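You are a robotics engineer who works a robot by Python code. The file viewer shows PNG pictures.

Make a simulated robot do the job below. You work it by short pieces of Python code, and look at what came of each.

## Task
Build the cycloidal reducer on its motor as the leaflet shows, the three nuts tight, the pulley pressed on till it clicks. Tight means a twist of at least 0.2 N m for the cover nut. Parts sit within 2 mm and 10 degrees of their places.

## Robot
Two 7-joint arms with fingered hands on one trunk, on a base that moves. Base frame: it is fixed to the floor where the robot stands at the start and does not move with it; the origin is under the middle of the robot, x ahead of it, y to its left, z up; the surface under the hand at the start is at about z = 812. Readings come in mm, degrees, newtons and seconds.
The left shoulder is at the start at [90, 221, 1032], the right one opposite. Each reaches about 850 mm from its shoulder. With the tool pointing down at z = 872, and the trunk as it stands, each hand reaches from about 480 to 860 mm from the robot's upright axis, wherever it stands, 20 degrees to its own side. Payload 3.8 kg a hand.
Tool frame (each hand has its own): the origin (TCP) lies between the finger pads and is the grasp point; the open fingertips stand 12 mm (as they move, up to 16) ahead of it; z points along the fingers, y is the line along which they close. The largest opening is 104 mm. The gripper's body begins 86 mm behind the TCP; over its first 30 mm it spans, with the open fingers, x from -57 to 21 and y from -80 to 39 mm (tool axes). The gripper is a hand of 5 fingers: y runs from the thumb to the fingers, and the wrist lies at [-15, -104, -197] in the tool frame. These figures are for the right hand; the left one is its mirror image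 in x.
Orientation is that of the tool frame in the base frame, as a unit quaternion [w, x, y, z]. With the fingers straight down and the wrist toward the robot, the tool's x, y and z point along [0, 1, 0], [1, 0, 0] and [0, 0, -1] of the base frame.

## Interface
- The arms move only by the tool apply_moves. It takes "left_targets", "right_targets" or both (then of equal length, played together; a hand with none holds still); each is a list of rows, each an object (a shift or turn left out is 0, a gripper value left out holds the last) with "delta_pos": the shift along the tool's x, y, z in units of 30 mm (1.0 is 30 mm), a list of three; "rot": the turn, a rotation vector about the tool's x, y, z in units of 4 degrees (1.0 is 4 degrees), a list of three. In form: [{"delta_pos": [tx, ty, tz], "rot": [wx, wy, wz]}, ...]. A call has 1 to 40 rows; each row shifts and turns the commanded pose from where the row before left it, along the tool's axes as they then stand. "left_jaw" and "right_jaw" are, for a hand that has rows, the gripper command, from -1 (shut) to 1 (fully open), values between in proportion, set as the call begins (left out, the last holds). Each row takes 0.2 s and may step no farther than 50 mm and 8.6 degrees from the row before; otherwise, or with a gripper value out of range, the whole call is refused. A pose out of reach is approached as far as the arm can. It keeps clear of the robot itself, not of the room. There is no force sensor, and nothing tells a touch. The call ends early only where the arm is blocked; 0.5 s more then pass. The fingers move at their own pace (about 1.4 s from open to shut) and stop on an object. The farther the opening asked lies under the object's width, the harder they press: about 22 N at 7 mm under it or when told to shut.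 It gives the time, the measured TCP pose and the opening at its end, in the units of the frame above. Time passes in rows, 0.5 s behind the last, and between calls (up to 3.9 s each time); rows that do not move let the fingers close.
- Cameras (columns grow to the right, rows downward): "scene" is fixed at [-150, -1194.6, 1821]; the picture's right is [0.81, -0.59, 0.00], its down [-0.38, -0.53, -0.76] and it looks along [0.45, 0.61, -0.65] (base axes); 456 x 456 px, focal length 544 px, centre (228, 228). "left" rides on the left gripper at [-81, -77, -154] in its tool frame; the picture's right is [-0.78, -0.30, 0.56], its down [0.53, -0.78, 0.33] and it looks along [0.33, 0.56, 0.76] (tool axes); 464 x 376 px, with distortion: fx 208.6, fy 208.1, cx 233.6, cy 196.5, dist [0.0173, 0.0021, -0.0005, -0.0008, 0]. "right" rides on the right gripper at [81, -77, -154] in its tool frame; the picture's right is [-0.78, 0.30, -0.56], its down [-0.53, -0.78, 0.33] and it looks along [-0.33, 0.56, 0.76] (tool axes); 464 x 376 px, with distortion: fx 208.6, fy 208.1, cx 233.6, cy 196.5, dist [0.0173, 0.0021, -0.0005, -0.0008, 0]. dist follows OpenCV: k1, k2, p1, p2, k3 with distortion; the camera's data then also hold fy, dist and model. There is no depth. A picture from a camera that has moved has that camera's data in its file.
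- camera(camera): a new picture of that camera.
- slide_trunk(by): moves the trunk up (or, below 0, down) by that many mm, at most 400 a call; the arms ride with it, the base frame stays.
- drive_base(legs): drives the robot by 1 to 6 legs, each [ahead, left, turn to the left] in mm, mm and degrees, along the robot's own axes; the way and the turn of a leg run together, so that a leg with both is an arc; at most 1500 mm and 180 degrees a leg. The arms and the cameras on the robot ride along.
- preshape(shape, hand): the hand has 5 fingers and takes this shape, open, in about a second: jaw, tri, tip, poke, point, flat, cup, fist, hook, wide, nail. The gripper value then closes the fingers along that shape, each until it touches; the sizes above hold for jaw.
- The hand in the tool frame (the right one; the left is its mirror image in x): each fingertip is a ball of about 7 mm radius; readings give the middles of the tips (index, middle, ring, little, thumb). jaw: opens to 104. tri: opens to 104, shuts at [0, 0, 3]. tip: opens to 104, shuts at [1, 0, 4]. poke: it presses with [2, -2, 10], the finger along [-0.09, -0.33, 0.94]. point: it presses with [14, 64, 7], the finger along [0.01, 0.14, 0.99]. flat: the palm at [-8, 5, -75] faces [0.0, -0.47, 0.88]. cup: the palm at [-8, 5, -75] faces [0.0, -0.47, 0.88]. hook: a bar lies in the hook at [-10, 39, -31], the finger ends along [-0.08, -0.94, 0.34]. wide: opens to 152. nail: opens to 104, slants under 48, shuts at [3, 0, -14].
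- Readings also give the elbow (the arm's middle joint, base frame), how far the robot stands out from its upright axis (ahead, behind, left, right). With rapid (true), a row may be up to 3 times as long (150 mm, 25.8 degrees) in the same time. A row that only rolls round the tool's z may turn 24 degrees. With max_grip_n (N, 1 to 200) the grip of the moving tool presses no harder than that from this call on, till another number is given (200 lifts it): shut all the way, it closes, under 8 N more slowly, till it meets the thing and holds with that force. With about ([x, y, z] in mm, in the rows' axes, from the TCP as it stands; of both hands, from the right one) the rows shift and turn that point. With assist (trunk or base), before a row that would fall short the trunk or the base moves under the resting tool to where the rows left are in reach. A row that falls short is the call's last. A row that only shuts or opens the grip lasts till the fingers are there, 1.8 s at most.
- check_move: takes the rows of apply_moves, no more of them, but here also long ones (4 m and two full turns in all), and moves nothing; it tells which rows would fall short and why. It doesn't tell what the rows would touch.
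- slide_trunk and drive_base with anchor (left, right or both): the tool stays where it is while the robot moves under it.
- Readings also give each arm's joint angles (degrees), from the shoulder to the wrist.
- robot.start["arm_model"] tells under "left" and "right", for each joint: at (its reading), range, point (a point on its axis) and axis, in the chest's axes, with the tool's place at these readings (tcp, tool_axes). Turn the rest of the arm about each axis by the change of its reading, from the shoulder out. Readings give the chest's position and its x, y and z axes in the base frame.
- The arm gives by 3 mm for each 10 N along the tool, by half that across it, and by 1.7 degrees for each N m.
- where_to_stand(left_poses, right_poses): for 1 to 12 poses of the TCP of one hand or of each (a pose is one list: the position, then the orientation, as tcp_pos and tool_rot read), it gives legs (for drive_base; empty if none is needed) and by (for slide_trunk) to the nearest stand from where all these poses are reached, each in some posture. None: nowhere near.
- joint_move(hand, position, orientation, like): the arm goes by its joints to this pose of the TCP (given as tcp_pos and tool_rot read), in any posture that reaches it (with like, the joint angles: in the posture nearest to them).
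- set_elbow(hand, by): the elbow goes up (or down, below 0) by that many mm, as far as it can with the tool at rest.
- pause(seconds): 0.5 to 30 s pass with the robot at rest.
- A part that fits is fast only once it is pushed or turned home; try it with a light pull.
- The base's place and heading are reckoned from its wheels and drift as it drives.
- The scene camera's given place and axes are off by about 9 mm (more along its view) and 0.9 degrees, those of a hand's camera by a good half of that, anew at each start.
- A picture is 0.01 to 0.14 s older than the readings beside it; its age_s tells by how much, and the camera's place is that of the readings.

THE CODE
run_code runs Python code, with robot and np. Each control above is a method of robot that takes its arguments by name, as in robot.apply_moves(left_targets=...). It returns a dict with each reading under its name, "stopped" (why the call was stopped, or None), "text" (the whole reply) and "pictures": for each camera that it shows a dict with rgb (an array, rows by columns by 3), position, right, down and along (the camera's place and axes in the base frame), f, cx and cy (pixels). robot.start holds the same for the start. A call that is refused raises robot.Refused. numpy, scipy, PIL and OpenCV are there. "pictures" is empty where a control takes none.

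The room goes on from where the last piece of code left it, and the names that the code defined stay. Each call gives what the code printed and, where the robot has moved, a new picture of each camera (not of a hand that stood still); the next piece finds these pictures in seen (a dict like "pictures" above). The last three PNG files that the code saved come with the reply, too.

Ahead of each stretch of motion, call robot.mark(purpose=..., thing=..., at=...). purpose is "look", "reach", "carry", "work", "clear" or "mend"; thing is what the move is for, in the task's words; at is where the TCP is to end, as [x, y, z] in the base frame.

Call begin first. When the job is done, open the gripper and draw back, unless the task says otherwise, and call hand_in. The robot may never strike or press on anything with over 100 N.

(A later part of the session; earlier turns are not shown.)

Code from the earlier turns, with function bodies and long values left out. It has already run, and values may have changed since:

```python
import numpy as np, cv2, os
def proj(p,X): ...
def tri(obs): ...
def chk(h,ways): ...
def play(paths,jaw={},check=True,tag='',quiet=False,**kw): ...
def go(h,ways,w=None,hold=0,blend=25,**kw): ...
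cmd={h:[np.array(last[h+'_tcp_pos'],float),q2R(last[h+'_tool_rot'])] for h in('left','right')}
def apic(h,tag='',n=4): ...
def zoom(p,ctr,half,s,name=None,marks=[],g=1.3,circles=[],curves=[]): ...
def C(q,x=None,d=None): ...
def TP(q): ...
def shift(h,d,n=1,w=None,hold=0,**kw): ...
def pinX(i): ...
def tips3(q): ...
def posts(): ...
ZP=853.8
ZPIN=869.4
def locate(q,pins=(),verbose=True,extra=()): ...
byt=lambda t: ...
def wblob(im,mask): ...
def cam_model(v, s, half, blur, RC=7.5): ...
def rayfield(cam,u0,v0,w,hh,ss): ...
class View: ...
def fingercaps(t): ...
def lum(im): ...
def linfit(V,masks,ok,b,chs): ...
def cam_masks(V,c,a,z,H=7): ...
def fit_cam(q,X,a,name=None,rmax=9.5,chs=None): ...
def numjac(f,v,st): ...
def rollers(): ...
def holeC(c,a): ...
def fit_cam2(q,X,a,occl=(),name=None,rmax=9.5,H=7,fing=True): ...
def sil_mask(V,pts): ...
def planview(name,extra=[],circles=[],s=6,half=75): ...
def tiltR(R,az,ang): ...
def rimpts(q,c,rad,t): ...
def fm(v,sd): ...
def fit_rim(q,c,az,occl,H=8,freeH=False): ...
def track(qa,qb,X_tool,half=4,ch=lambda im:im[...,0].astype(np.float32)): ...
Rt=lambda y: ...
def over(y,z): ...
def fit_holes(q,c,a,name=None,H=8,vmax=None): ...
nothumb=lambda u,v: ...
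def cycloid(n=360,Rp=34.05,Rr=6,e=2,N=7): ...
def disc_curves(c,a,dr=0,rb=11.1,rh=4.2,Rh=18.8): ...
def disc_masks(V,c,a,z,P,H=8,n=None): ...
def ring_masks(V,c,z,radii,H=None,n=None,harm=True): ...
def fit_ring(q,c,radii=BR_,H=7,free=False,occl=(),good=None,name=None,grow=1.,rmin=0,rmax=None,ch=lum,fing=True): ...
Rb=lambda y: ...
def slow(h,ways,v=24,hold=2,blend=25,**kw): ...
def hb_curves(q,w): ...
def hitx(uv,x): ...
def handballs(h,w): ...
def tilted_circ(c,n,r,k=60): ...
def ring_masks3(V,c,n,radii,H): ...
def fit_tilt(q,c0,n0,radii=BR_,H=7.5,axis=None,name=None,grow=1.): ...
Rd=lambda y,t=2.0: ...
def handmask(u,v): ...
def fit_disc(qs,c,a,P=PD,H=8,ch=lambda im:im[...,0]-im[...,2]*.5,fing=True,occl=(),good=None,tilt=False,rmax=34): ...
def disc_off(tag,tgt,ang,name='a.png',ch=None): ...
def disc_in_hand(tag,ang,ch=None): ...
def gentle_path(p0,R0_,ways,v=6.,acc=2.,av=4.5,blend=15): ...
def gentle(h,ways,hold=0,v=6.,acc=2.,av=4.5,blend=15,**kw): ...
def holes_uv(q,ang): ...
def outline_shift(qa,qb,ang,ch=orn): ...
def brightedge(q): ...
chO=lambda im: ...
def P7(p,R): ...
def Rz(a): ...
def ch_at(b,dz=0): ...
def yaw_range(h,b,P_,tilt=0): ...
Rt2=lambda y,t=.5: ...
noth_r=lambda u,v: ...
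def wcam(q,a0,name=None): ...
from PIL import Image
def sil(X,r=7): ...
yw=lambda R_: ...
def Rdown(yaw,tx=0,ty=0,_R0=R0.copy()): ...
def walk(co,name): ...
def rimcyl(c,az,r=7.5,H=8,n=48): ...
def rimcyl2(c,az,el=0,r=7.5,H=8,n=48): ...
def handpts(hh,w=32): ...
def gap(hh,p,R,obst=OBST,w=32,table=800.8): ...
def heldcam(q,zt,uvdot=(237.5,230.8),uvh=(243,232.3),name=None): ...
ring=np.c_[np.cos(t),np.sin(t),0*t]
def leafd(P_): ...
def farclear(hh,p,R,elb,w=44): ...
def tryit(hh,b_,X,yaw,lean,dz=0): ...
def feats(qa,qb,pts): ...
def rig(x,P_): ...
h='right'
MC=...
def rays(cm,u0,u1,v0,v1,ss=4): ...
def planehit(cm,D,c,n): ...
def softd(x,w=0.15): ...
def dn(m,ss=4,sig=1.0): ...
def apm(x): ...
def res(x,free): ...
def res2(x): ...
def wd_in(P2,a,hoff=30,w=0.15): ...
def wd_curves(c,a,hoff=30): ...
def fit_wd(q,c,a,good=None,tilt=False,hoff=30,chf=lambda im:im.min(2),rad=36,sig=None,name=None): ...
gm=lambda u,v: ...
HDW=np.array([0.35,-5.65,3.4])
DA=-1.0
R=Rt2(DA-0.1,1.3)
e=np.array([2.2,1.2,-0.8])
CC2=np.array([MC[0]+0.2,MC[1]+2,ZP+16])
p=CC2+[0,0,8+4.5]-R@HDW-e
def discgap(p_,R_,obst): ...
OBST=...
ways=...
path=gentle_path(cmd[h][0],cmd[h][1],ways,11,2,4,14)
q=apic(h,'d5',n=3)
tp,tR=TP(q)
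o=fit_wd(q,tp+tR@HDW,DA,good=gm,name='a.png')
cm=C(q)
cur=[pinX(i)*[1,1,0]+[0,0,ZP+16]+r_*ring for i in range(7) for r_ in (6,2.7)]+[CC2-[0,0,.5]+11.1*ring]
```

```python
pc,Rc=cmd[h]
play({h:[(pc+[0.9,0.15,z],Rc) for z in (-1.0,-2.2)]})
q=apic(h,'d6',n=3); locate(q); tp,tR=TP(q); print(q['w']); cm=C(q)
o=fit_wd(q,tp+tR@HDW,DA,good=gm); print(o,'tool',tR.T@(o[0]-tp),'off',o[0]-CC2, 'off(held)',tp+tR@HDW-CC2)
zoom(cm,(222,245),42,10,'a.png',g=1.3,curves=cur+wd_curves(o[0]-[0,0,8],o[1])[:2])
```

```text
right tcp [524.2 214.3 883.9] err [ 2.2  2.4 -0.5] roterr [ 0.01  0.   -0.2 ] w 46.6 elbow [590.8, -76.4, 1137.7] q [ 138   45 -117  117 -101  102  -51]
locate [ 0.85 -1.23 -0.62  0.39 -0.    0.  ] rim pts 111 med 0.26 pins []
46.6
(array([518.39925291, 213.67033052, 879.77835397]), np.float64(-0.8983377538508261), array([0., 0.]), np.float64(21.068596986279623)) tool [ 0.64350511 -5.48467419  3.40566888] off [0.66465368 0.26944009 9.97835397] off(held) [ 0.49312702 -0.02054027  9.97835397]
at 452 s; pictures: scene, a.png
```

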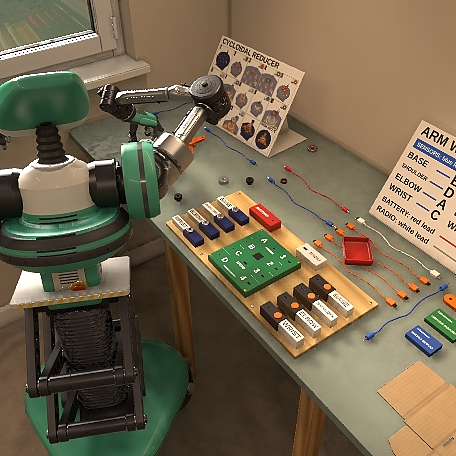

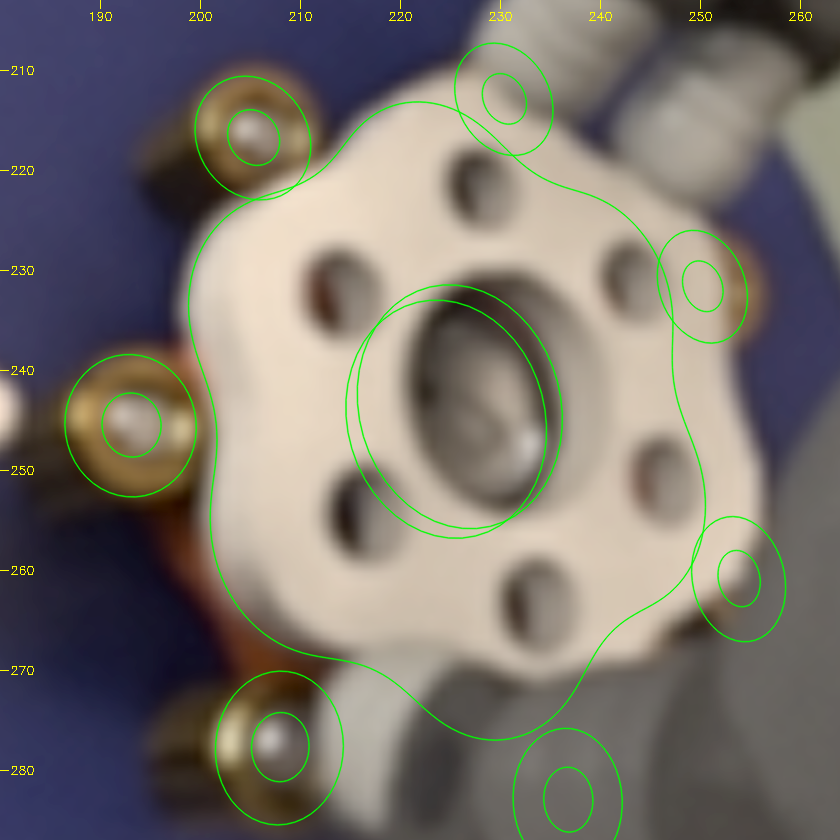

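```python
shift(h,[-0.1,0,-2.4],n=1)
q=apic(h,'d7',n=3); locate(q); tp,tR=TP(q); print(q['w'],q['tips'][[0,1,4]].tolist()); cm=C(q)
o=fit_wd(q,tp+tR@HDW,DA,good=gm); print(o,'tool',tR.T@(o[0]-tp),'off',o[0]-CC2, 'off(held)',tp+tR@HDW-CC2)
zoom(cm,(222,245),42,10,'a.png',g=1.3,curves=cur+wd_curves(o[0]-[0,0,8],o[1])[:2])
```

```text
right tcp [524.4 214.2 883.6] err [2.5 2.3 1.6] roterr [ 0.26  0.24 -0.19] w 46.4 elbow [589.2, -75.9, 1134.6] q [ 138   46 -117  116 -101  102  -51]
locate [ 0.2  -1.01 -0.22  0.28  0.    0.  ] rim pts 107 med 0.21 pins []
46.4 [[9.5, 25.5, 4.3], [-8.8, 26.7, 3.6], [-0.8, -37.4, 2.6]]
(array([518.62672164, 213.66198182, 879.44836479]), np.float64(-1.0102767327505295), array([0., 0.]), np.float64(20.555512896275054)) tool [ 0.66493479 -5.59406399  3.4038385 ] off [0.8921224  0.2610914  9.64836479] off(held) [ 0.82920697 -0.05254715  9.64836479]
at 452 s; pictures: scene, a.png
```

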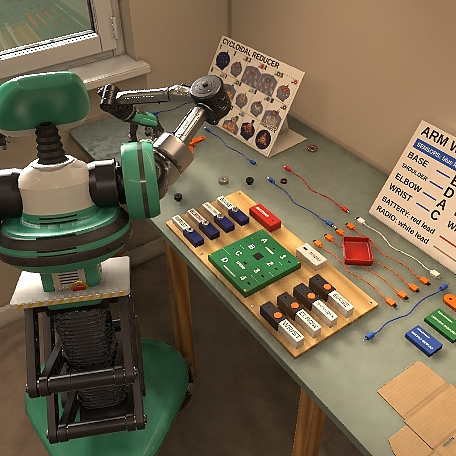

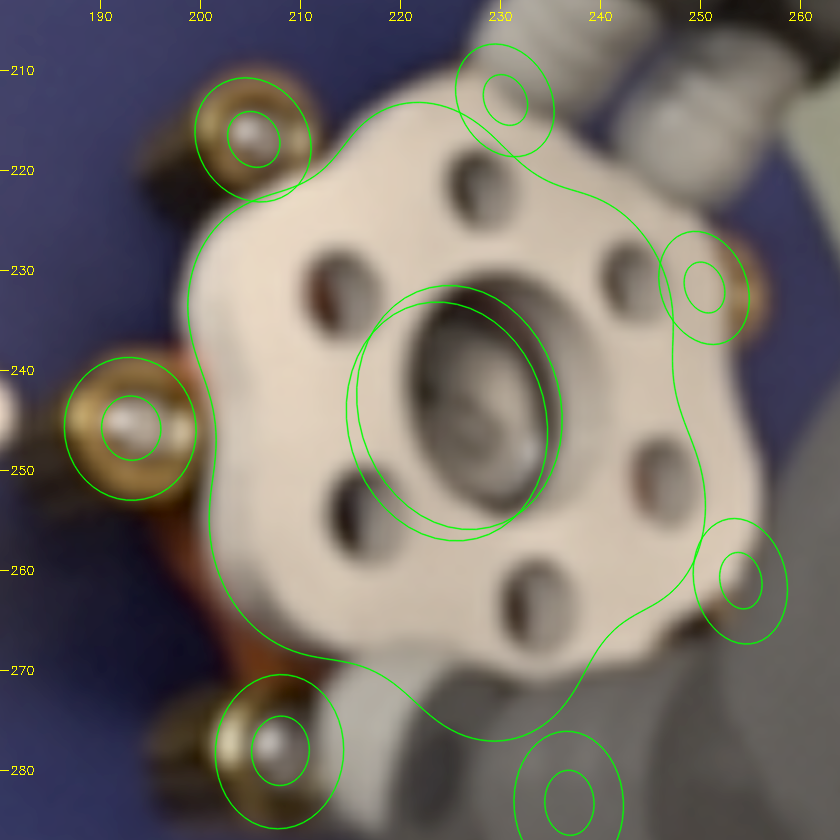

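```python
shift(h,[-0.6,0,2.0],n=1)
robot.mark(purpose='clear',thing='white disc',at=[523,213,915])
pc,Rc=cmd[h]
play({h:[(pc,Rc),(pc,Rc),(pc,Rc),(pc+[0,0,3],Rc),(pc+[0,0,12],Rc),(pc+[0,0,24],Rc),(pc+[0,0,32],Rc)]},jaw={h:58})
q=apic(h,'d8',n=6); locate(q); cm=C(q)
zoom(cm,proj(cm,CC2),42,10,'a.png',g=1.1,curves=cur+wd_curves(CC2,DA))
zoom(cm,proj(cm,CC2),42,10,'b.png',g=1.1)
```

```text
right tcp [523.5 214.6 882.6] err [ 2.2  2.7 -1.4] roterr [ 0.18  0.33 -0.19] w 46.4 elbow [587.6, -72.4, 1136.7] q [ 138   45 -117  117 -101  102  -51]
right tcp [523.6 214.3 913.4] err [ 2.3  2.4 -2.6] roterr [ 0.18  0.   -0.36] w 58.6 elbow [587.7, -78.0, 1146.7] q [ 141   45 -114  115  -99  105  -54]
locate [-0.04 -1.11 -0.34  0.16 -0.    0.  ] rim pts 129 med 0.21 pins []
at 456 s; pictures: scene, right, a.png, b.png
```

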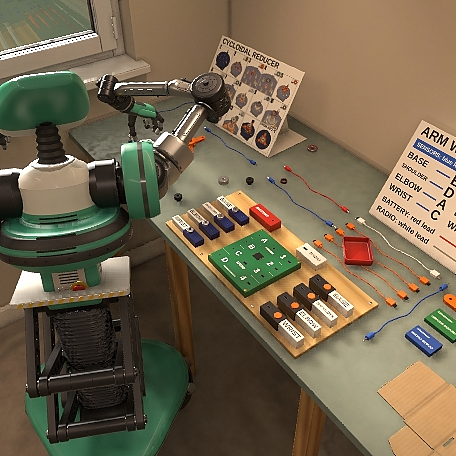

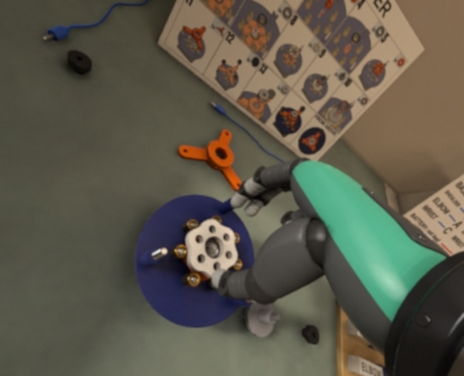

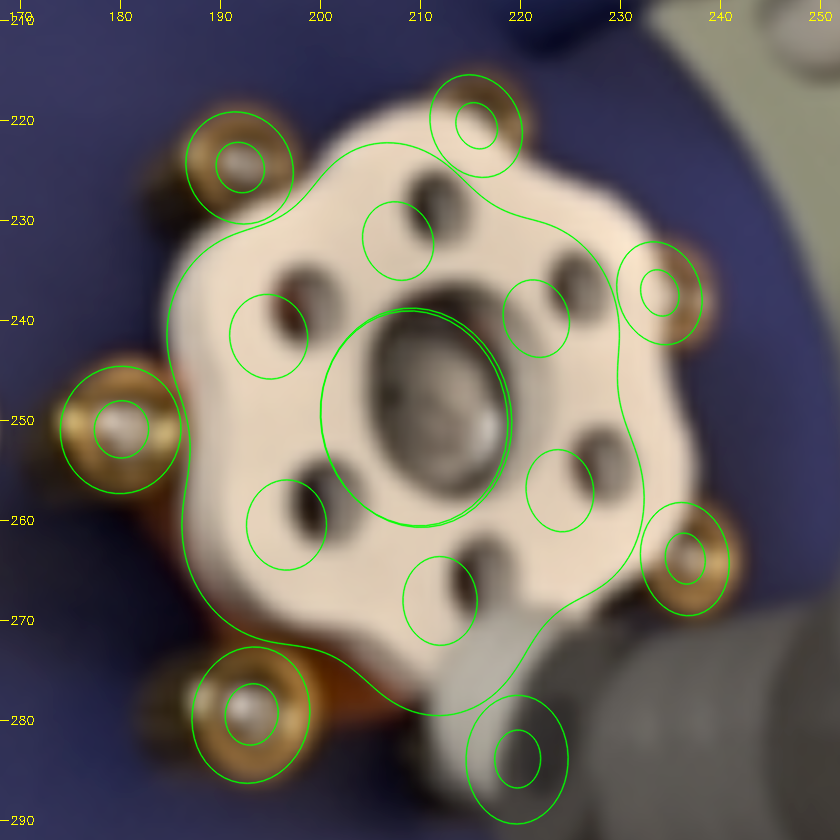

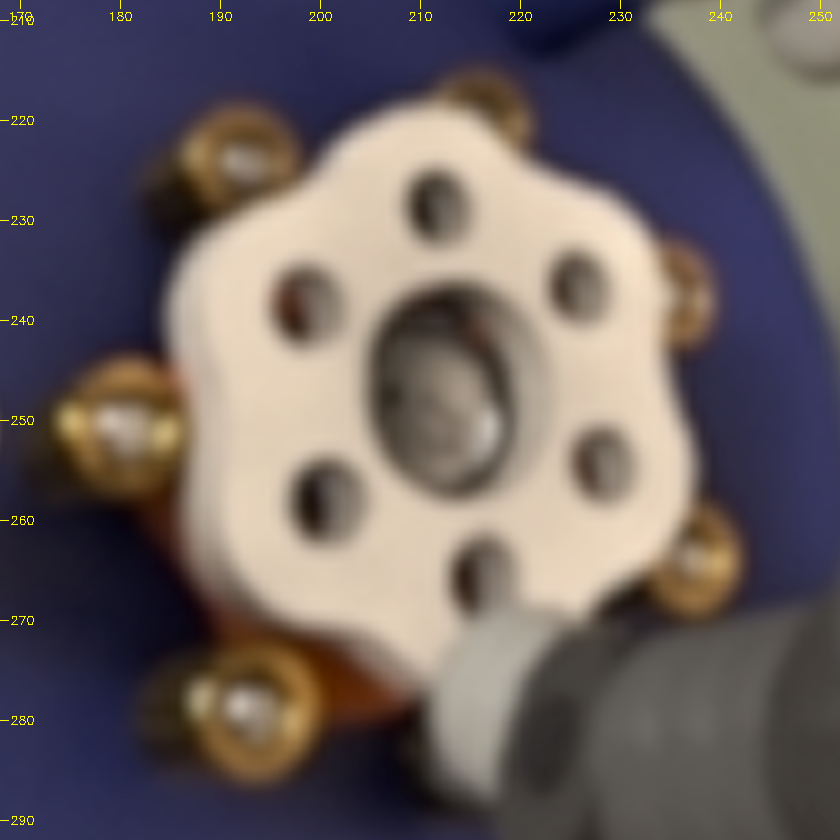

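```python
gm2=lambda u,v: ~((v>267)&(u>209))
for z in (8,7,6):
    o=fit_wd(q,CC2+[1,0,z],DA,good=gm2,tilt=True); print(z,(o[0]-CC2).round(2),round(o[1],2),o[2].round(1),round(o[3],2))
o=fit_wd(q,CC2+[1,0,8],DA,good=gm2,name='a.png'); print((o[0]-CC2).round(2),o[1],o[3])
print(ZPIN,ZP)
```

```text
8 [1.95 0.15 8.  ] -0.55 [-0.3 -2.1] 20.75
7 [ 2.33 -0.24  7.  ] -0.56 [-0.6 -2.5] 21.09
6 [ 2.71 -0.63  6.  ] -0.57 [-1.  -2.8] 21.55
[2.07 0.16 8.  ] -0.8837117588727279 21.01901030490229
869.4 853.8
at 456 s; pictures: a.png
```

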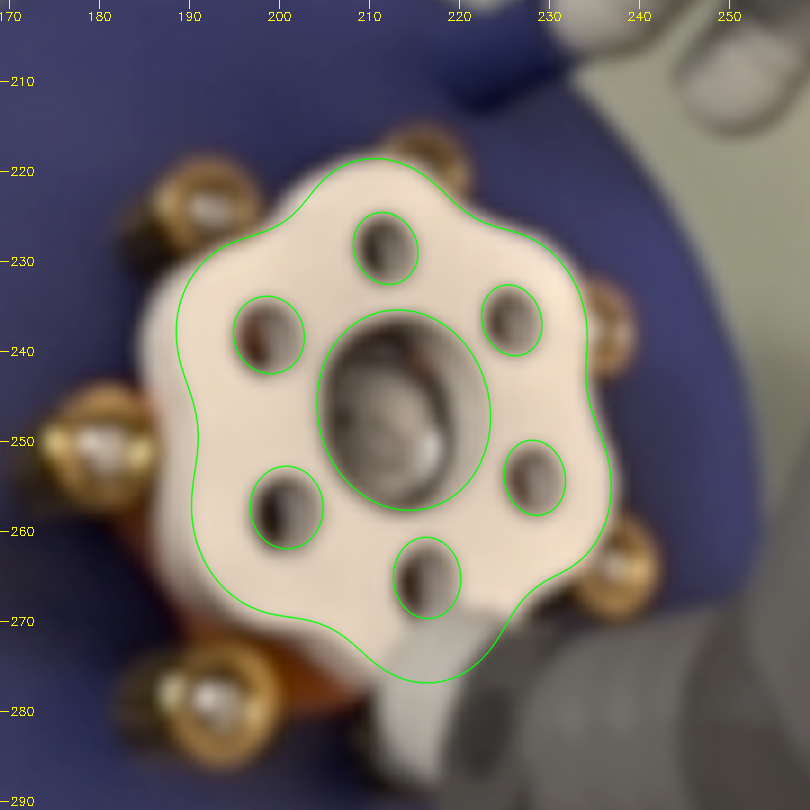

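```python
robot.mark(purpose='mend',thing='white disc',at=[515,213,884])
tp,tR=TP(q); print(tp,q['tips'][[0,1,4]].tolist()); WDc=o[0].copy()
fy=np.mean(q['tips'][:2,1])
tgt=np.array([WDc[0]+35.5-fy,WDc[1]-0.45,884.6]); d_=tgt-tp; print(d_)
pc,Rc=cmd[h]
play({h:[(pc+d_*[min(1,1.4*s_),min(1,1.4*s_),s_],Rc) for s_ in (0.2,0.5,0.8,0.95,1)]})
q=apic(h,'d9',n=3); locate(q); tp,tR=TP(q); T=np.array(tips3(q)); print(T.round(1))
o=fit_wd(q,WDc,DA,good=gm,name='a.png'); print((o[0]-CC2).round(2),o[1],'finger gap',T[:2,0].mean()-o[0][0],T[:2,1].mean()-o[0][1])
```

```text
[523.39681601 213.00457975 913.9266909 ] [[9.2, 36.1, 4.3], [-9.5, 36.1, 4.3], [-0.2, -38.2, 3.7]]
[ -4.18821476   0.10968614 -29.3266909 ]
right tcp [519.2 213.  883.4] err [ 2.1  1.  -3.3] roterr [ 0.18  0.   -0.19] w 58.6 elbow [589.3, -72.2, 1138.9] q [ 138   45 -116  117 -101  103  -50]
locate [ 0.36 -0.73 -0.14  0.1   0.01  0.  ] rim pts 95 med 0.17 pins []
[[554.9 221.  880.7]
 [554.5 202.3 880.6]
 [480.4 213.3 879.6]]
[2.   0.24 8.  ] -0.6446326030613391 finger gap 34.95523764075551 -1.9517711438933247
at 457 s; pictures: scene, right, a.png
```

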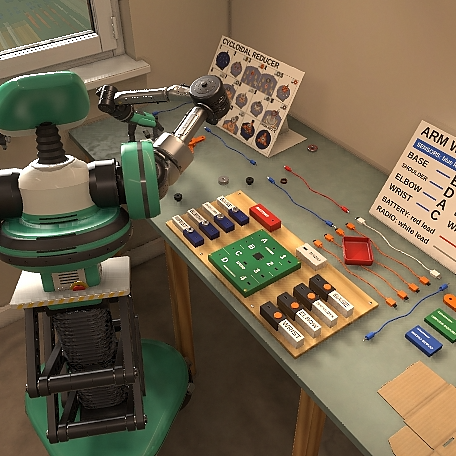

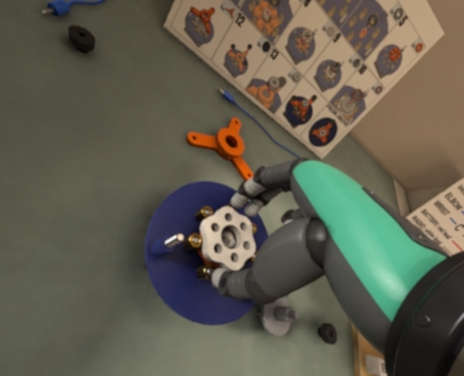

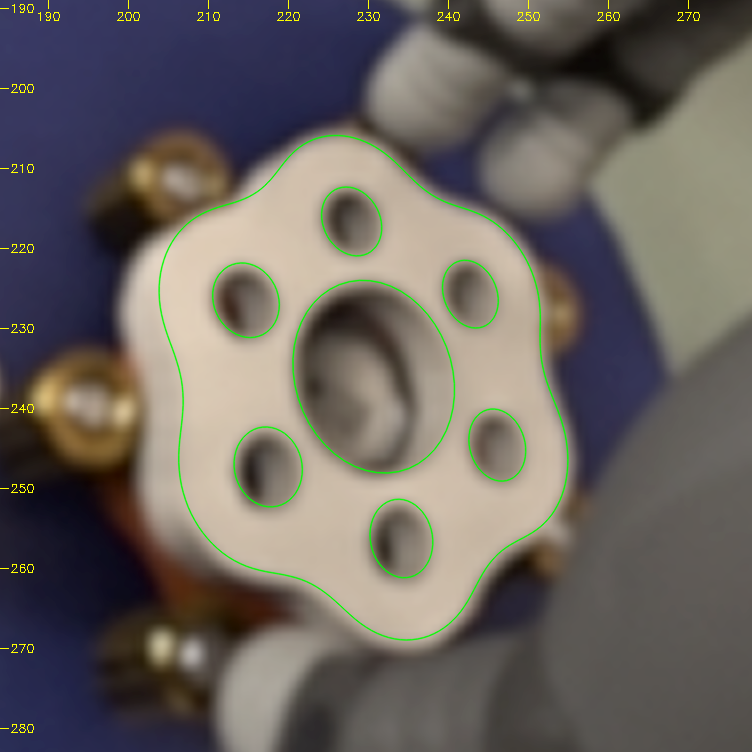

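```python
pc,Rc=cmd[h]
play({h:[(pc+[x_,1.2,-0.5],Rc) for x_ in (-0.8,-1.8,-2.5,-3.1,-3.6,-4.0)]})
q=apic(h,'d10',n=3); locate(q); tp,tR=TP(q); T=np.array(tips3(q)); print(T.round(1))
for z in (8,4,0):
    o=fit_wd(q,CC2+[0.5,0,z],DA,good=gm,tilt=True); print(z,(o[0]-CC2).round(2),round(o[1],2),o[2].round(1),round(o[3],2))
cm=C(q); zoom(cm,proj(cm,CC2),42,10,'a.png',g=1.1,curves=wd_curves(CC2,DA))
```

```text
right tcp [514.3 215.  884. ] err [ 1.2  1.8 -2.2] roterr [ 0.18  0.   -0.19] w 58.6 elbow [587.0, -64.2, 1136.2] q [ 137   44 -115  117 -101  103  -50]
locate [-0.2  -0.63 -0.08  0.21  0.03 -0.  ] rim pts 113 med 0.21 pins []
[[550.2 222.3 880.4]
 [549.8 203.6 880.3]
 [475.7 214.6 879.4]]
8 [-0.06  0.07  8.  ] 0.17 [-1.1  0.3] 19.79
4 [ 2.05 -1.93  4.  ] 0.35 [-2.3 -1.8] 19.83
0 [ 4.19 -3.81  0.  ] 1.15 [-0.9 -3.8] 21.07
at 459 s; pictures: scene, right, a.png
```

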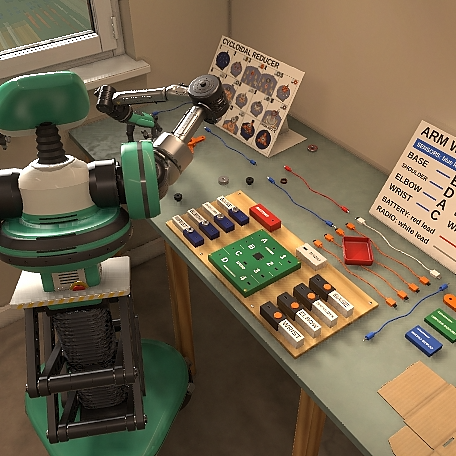

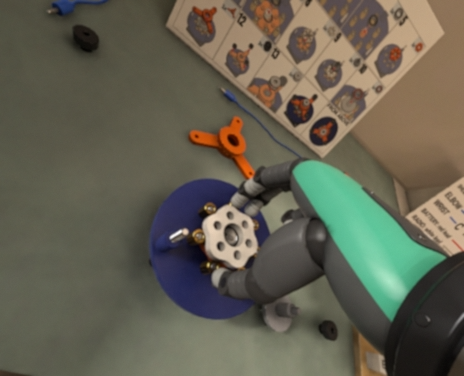

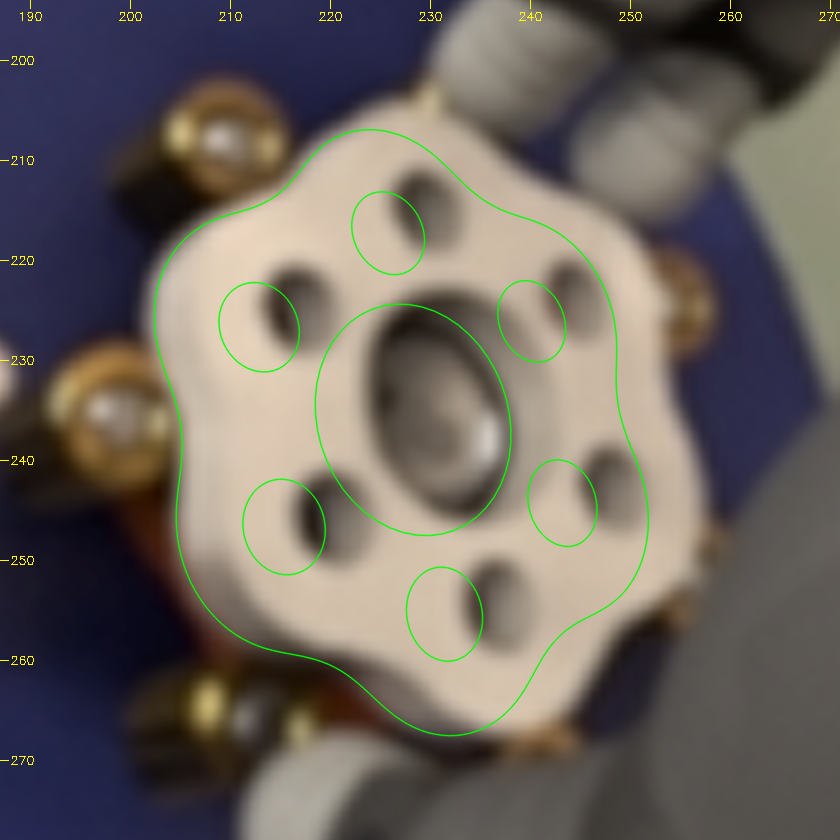

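```python
robot.mark(purpose='work',thing='white disc',at=[518,213,883])
pc,Rc=cmd[h]; e=tp-pc; print(e)
P0=np.array([CC2[0]+0.3,CC2[1]-0.3,0])-e*[1,1,0]
play({h:[(pc+[1.5,0,3],Rc),(pc+[2.5,0,9.5],Rc)]})
play({h:[(np.r_[P0[:2],z-e[2]],Rc) for z in (894,894,894,893.5)]},jaw={h:19})
q=apic(h,'d11',n=3); locate(q); tp,tR=TP(q); T=np.array(tips3(q)); print(T.round(1),tp-cmd[h][0])
cm=C(q); zoom(cm,proj(cm,CC2),42,10,'a.png',g=1.1,curves=wd_curves(CC2+[0,0,8],DA))
```

```text
[ 0.71799528  0.6977004  -2.31012777]
right tcp [517.7 215.7 893.1] err [ 2.1  2.5 -2.6] roterr [ 0.18  0.16 -0.19] w 58.6 elbow [585.2, -68.1, 1140.2] q [ 138   44 -115  116 -100  104  -51]
right tcp [519.3 215.8 894.1] err [ 2.   3.4 -1.7] roterr [ 0.1   0.08 -0.2 ] w 20.0 elbow [587.4, -72.3, 1139.8] q [ 138   45 -115  116 -100  104  -52]
locate [ 0.88 -1.23 -0.24  0.13 -0.01  0.  ] rim pts 96 med 0.21 pins []
[[535.2 222.6 890. ]
 [535.6 205.8 891. ]
 [502.8 215.3 890.5]] [ 1.86840047  1.97779338 -1.70977791]
at 462 s; pictures: scene, right, a.png
```

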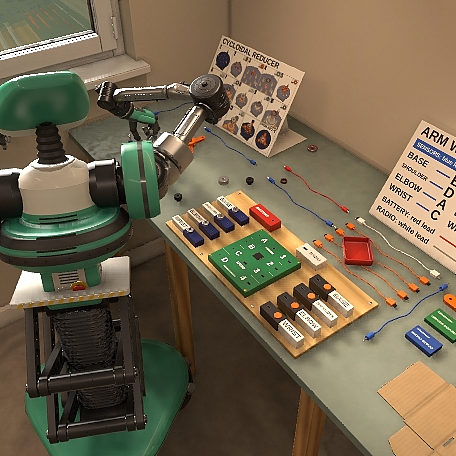

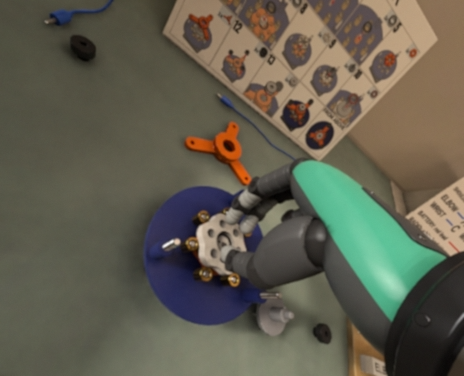

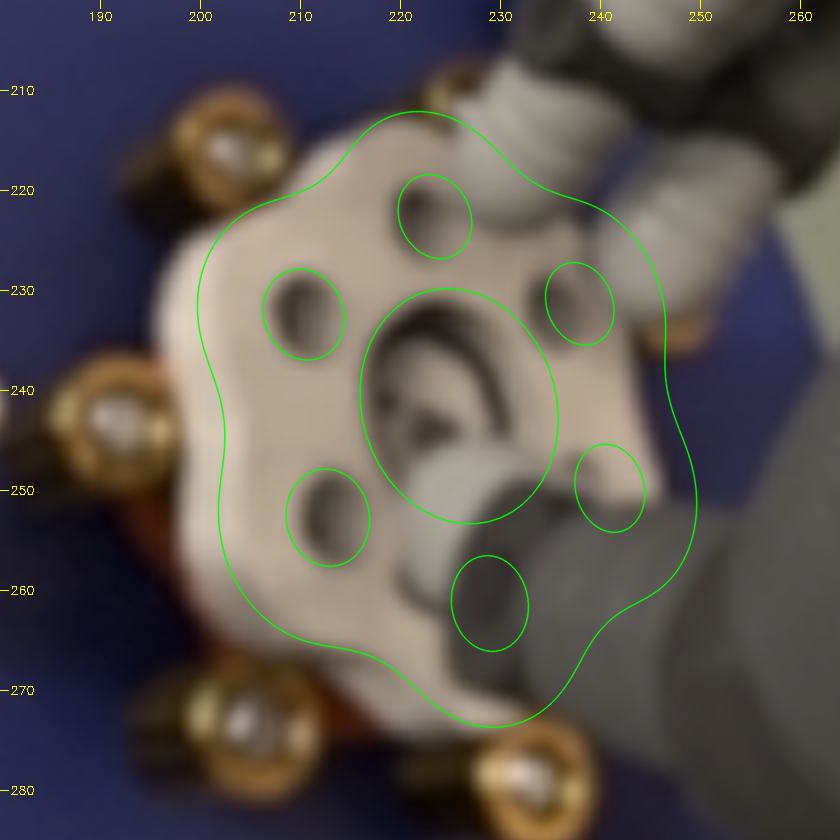

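```python
gm3=lambda u,v: ~((v>244)&(u>218))&~((v<226)&(u>224))&~((v<235)&(u>239))
for z in (7,6,5,4):
    o=fit_wd(q,CC2+[0,0,z],DA,good=gm3,tilt=True); print(z,(o[0]-CC2).round(2),round(o[1],2),o[2].round(1),round(o[3],2))
zoom(cm,proj(cm,CC2),36,12,'a.png',g=1.2)
```

```text
7 [-0.18  0.34  7.  ] -0.4 [7.  6.3] 23.08
6 [ 0.28 -0.05  6.  ] -0.29 [7.  5.7] 23.05
5 [ 0.75 -0.45  5.  ] -0.19 [6.9 5.2] 22.98
4 [ 1.21 -0.84  4.  ] -0.11 [6.9 4.6] 22.88
at 462 s; pictures: a.png
```

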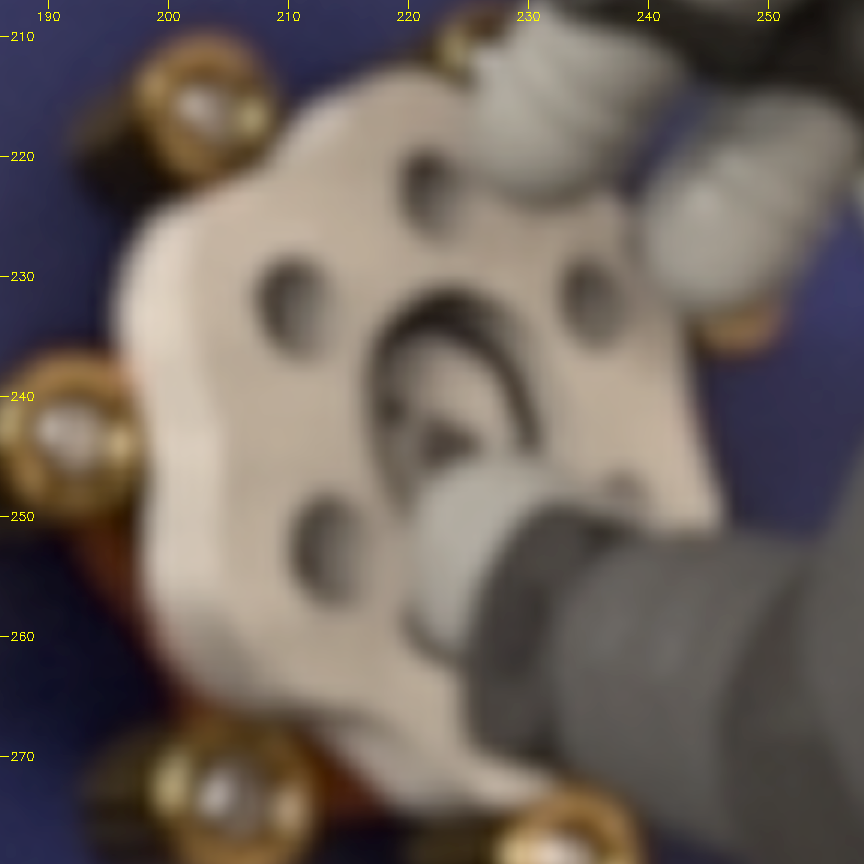

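```python
pc,Rc=cmd[h]; th=T[2]
tg=np.r_[CC2[:2]+19.5*np.array([np.cos(np.radians(126)),np.sin(np.radians(126))])]
d_=np.r_[tg-th[:2],0]; print(d_)
play({h:[(pc+d_*0.5+[0,0,1],Rc),(pc+d_+[0,0,0.5],Rc),(pc+d_+[0,0,-1.5],Rc),(pc+d_+[-0.2,0.2,-3],Rc),(pc+d_+[-0.5,0.5,-4.2],Rc),(pc+d_+[-0.8,0.8,-5.2],Rc)]})
q=apic(h,'d12',n=3); locate(q); tp,tR=TP(q); T=np.array(tips3(q)); print(T.round(1),tp-cmd[h][0])
cm=C(q); zoom(cm,proj(cm,CC2),42,10,'a.png',g=1.1,curves=wd_curves(CC2,DA))
```

```text
[ 3.49966487 13.91818859  0.        ]
right tcp [522.4 231.2 889.4] err [ 2.4  4.1 -1.2] roterr [ 0.1   0.08 -0.2 ] w 20.7 elbow [585.6, -58.3, 1137.4] q [ 137   43 -115  113 -101  103  -52]
locate [ 0.25 -1.35  0.02  0.14  0.01  0.  ] rim pts 87 med 0.21 pins []
[[539.4 238.4 886.2]
 [537.8 221.3 886.9]
 [504.1 229.6 886.5]] [ 1.94573404  2.91095335 -0.9242843 ]
at 463 s; pictures: scene, right, a.png
```

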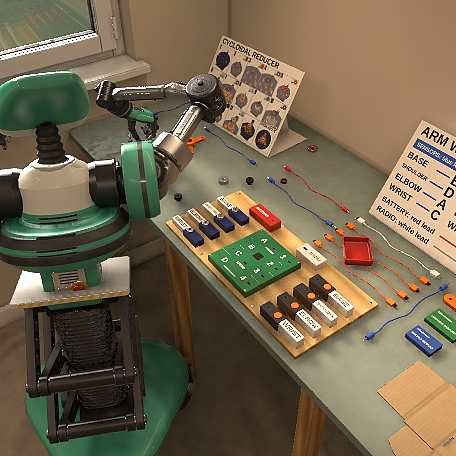

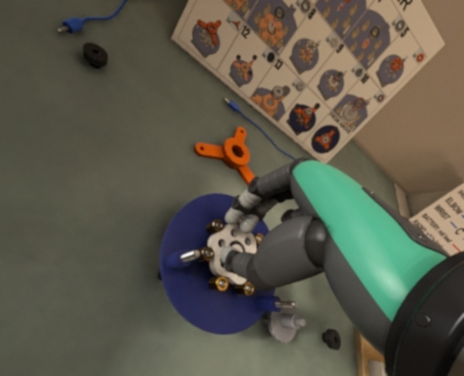

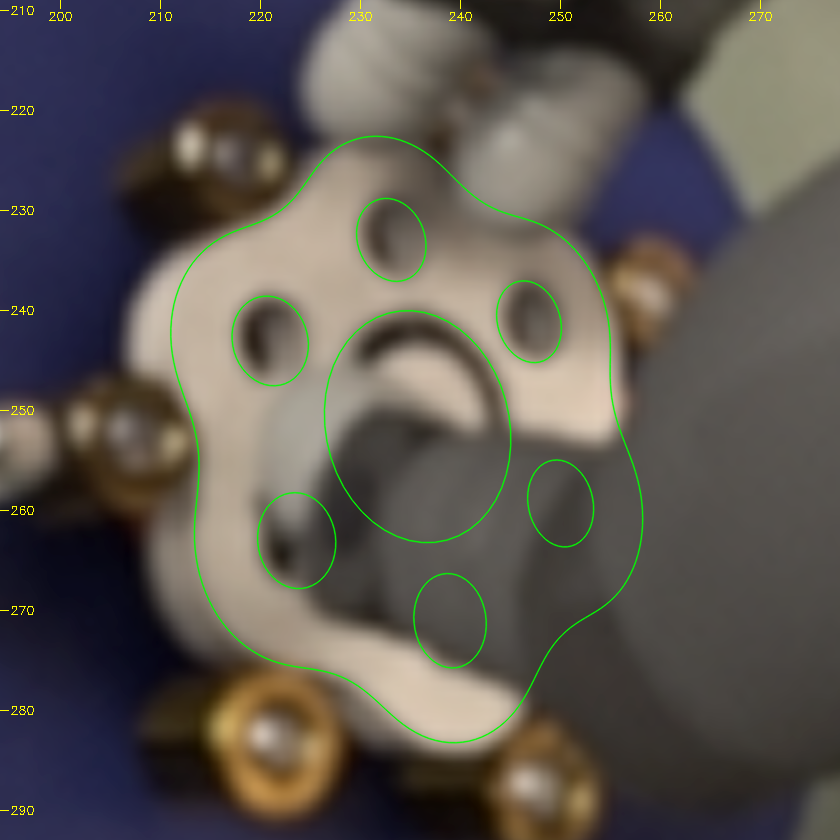

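```python
robot.mark(purpose='reach',thing='output plate',at=[491,83,840])
pc,Rc=cmd[h]
ways=[(pc+[0,-2,26],Rc),(np.array([520,150,918.]),Rdown(-18))]
print(chk(h,ways).split('\n')[0])
go(h,ways,w=34)
q=apic(h,'o1',n=8); locate(q); cm=C(q)
o=fit_wd(q,CC2,DA,tilt=True,name='a.png'); print((o[0]-CC2).round(2),round(o[1],2),o[2].round(1),round(o[3],2))
zoom(cm,proj(cm,CC2),20,20,'b.png',g=1.0,curves=[CC2+7.5*ring,np.r_[MC,ZP+16]+[0,6.65,0]+1.1*ring])
c27=C(byt('w28'))
zoom(c27,(287,335),48,9,'c.png',g=1.4)
```

```text
every row is in reach
right tcp [522.3 153.  915.4] err [ 2.3  3.  -2.6] roterr [ 0.    0.   -0.48] w 34.2 elbow [591.6, -100.9, 1154.2] q [ 145   50 -118  121  -89  111  -37]
locate [ 0.16 -0.16  0.03  0.   -0.03 -0.  ] rim pts 141 med 0.11 pins []
[-0.13  0.2   0.  ] -1.73 [-1.5  0.2] 37.57
at 465 s; pictures: scene, right, a.png, b.png, c.png
```

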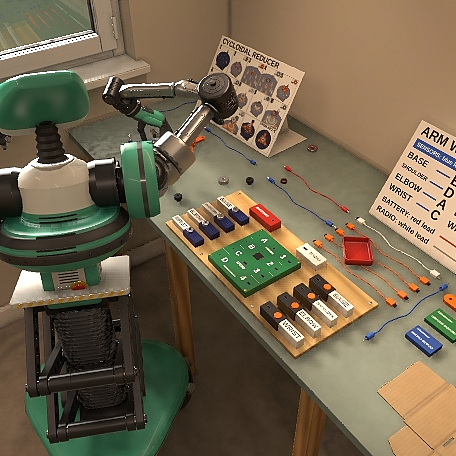

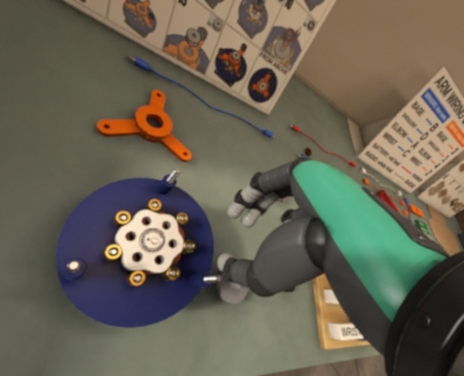

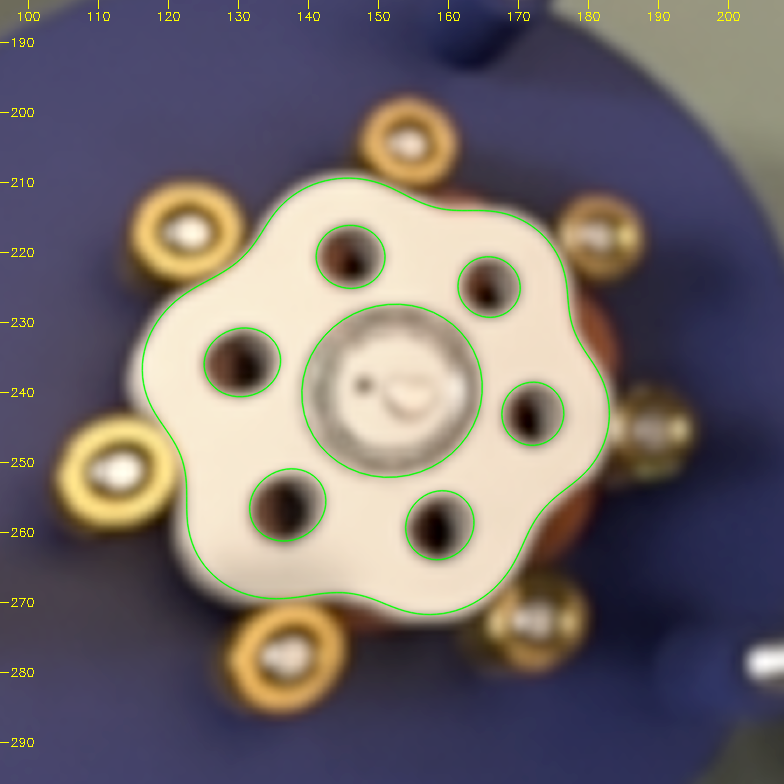

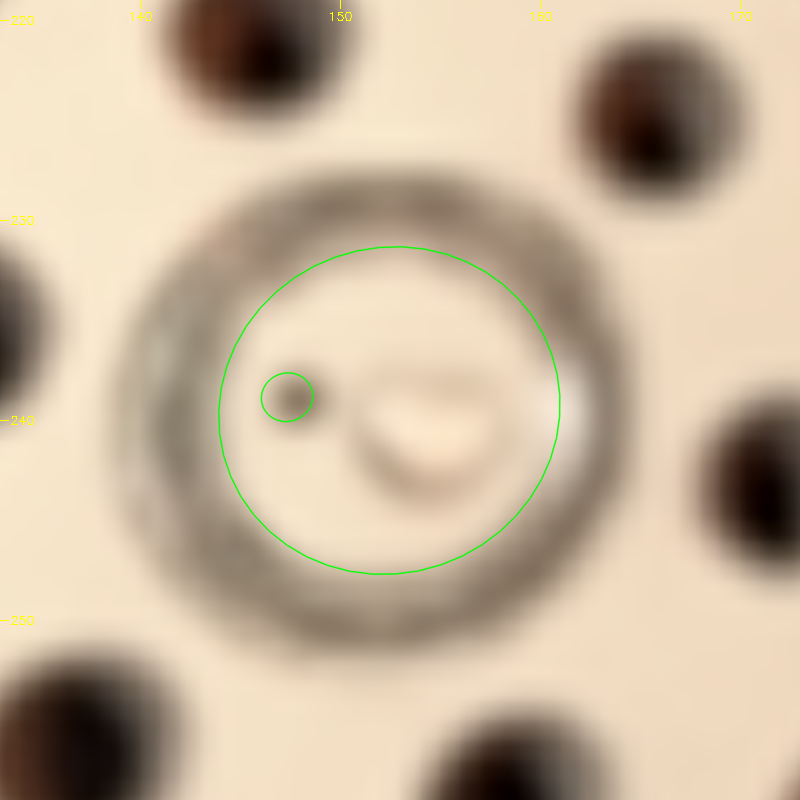

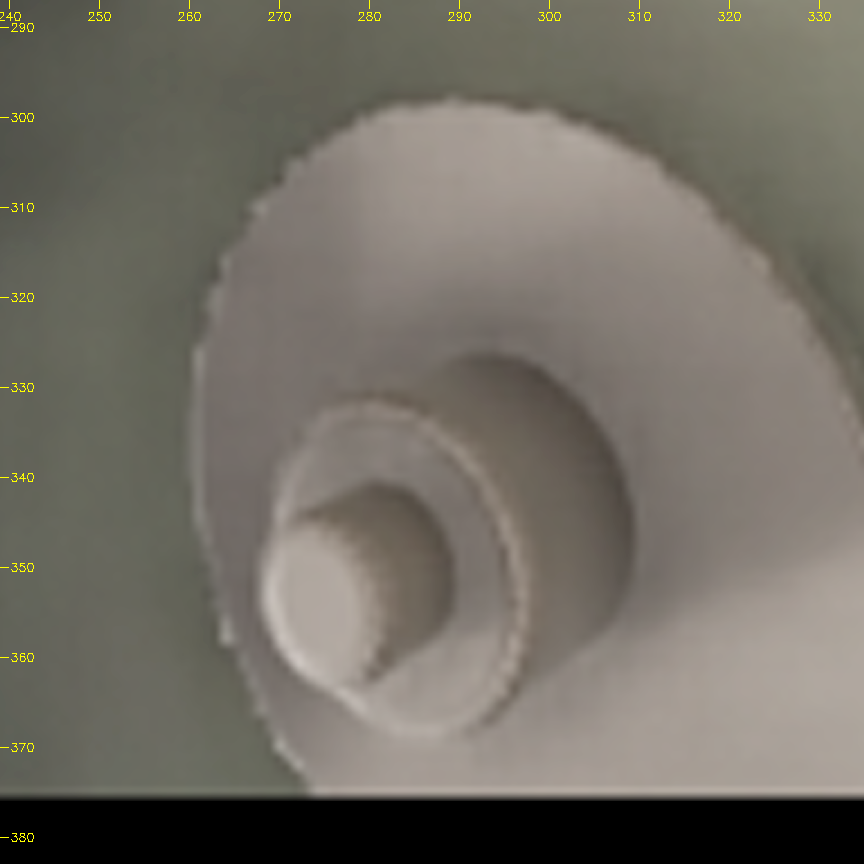

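```python
OP0=np.array([492,85,825.])
tags=['w24','w27','w32','w36','l2','w9','b7','d5','d9']
ims=[]
for tg in tags:
    x_=byt(tg); c_=C(x_); uv=proj(c_,OP0); dd=np.linalg.norm(c_['position']-OP0); hf=int(208/dd*42*(1+0.35*np.hypot(uv[0]-233,uv[1]-196)/208))
    zoom(c_,uv,hf,max(2,int(round(220/hf))),'t.png',g=1.5); ims.append(Image.open('t.png').resize((440,440)))
S_=Image.new('RGB',(440*3,440*3))
for i,m in enumerate(ims): S_.paste(m,((i%3)*440,(i//3)*440))
S_.save('a.png')
```

```text
at 465 s; pictures: t.png, a.png
```

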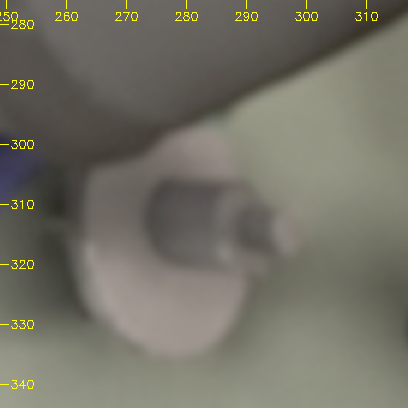

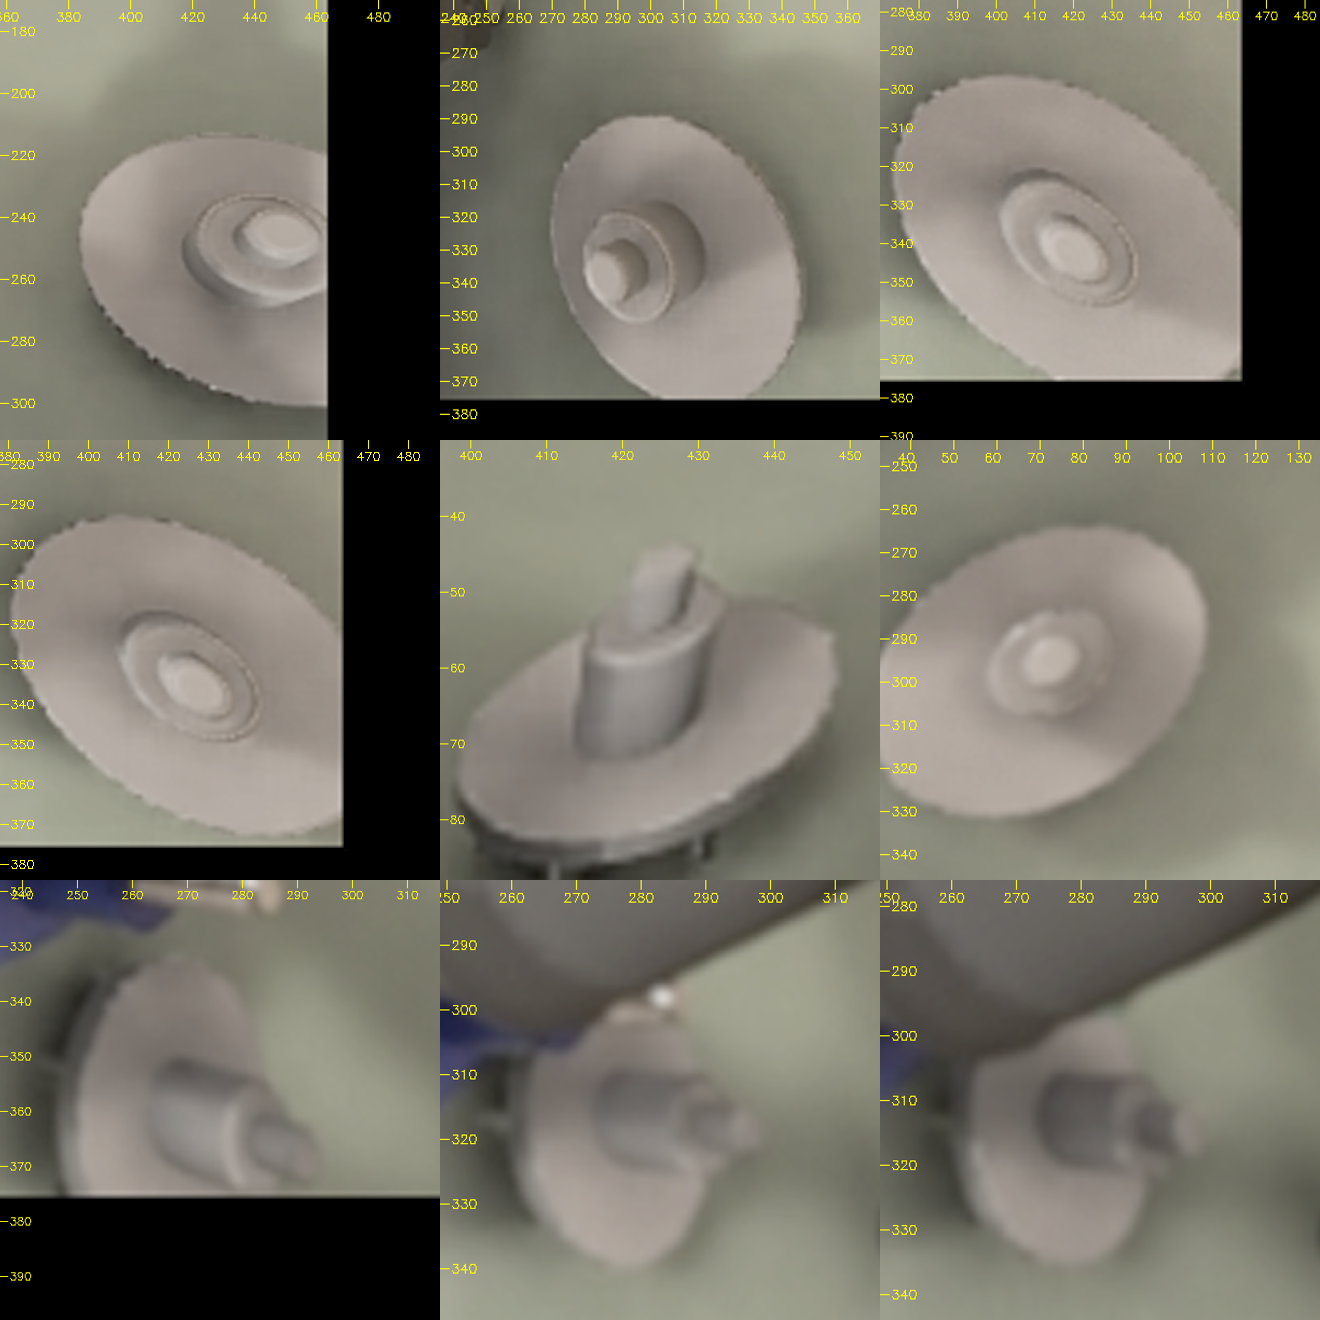

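```python
cs={tg:C(byt(tg)) for tg in tags+['w28','l1']}
Xt=tri([(cs['w27'],(286.5,336.5)),(cs['w36'],(426.5,335.8)),(cs['l2'],(426.3,46.5)),(cs['w24'],(447.5,246)),(cs['w9'],(72.5,295.5))]); print(Xt)
def op_curves(c,zs,a,rs=(25,7.5,4,2.0),hp=(15,4,16,12),Rp=18.6):
    # c: xy, zs: z of pin tips ; hp: pin length, plate, boss, top
    z1=zs+hp[0]; z2=z1+hp[1]; z3=z2+hp[2]; z4=z3+hp[3]; X=lambda z:np.r_[c[:2],z]
    cur=[X(z1)+rs[0]*ring,X(z2)+rs[0]*ring,X(z2)+rs[1]*ring,X(z3)+rs[1]*ring,X(z3)+rs[2]*ring,X(z4)+rs[2]*ring]
    for k in range(6):
        P_=X(zs)+Rp*np.array([np.cos(np.radians(a+60*k)),np.sin(np.radians(a+60*k)),0]); cur+=[P_+rs[3]*ring,np.linspace(P_,P_+[0,0,hp[0]],4)]
    return cur
c0=Xt[0]
zoom(cs['l2'],(423,68),32,13,'a.png',g=1.9,curves=op_curves(c0,800.7,0)[:6])
zoom(cs['l2'],(423,68),32,13,'b.png',g=2.4)
zoom(cs['w27'],(306,335),50,8,'c.png',g=1.4,curves=op_curves(c0,800.7,0)[:6])
```

```text
(array([488.03597667,  90.02940052, 848.51394574]), [array([-1.3,  0.4]), array([0.3, 0.2]), array([0.4, 0.3]), array([-0.8, -0.3]), array([0.8, 0. ])])
at 465 s; pictures: a.png, b.png, c.png
```

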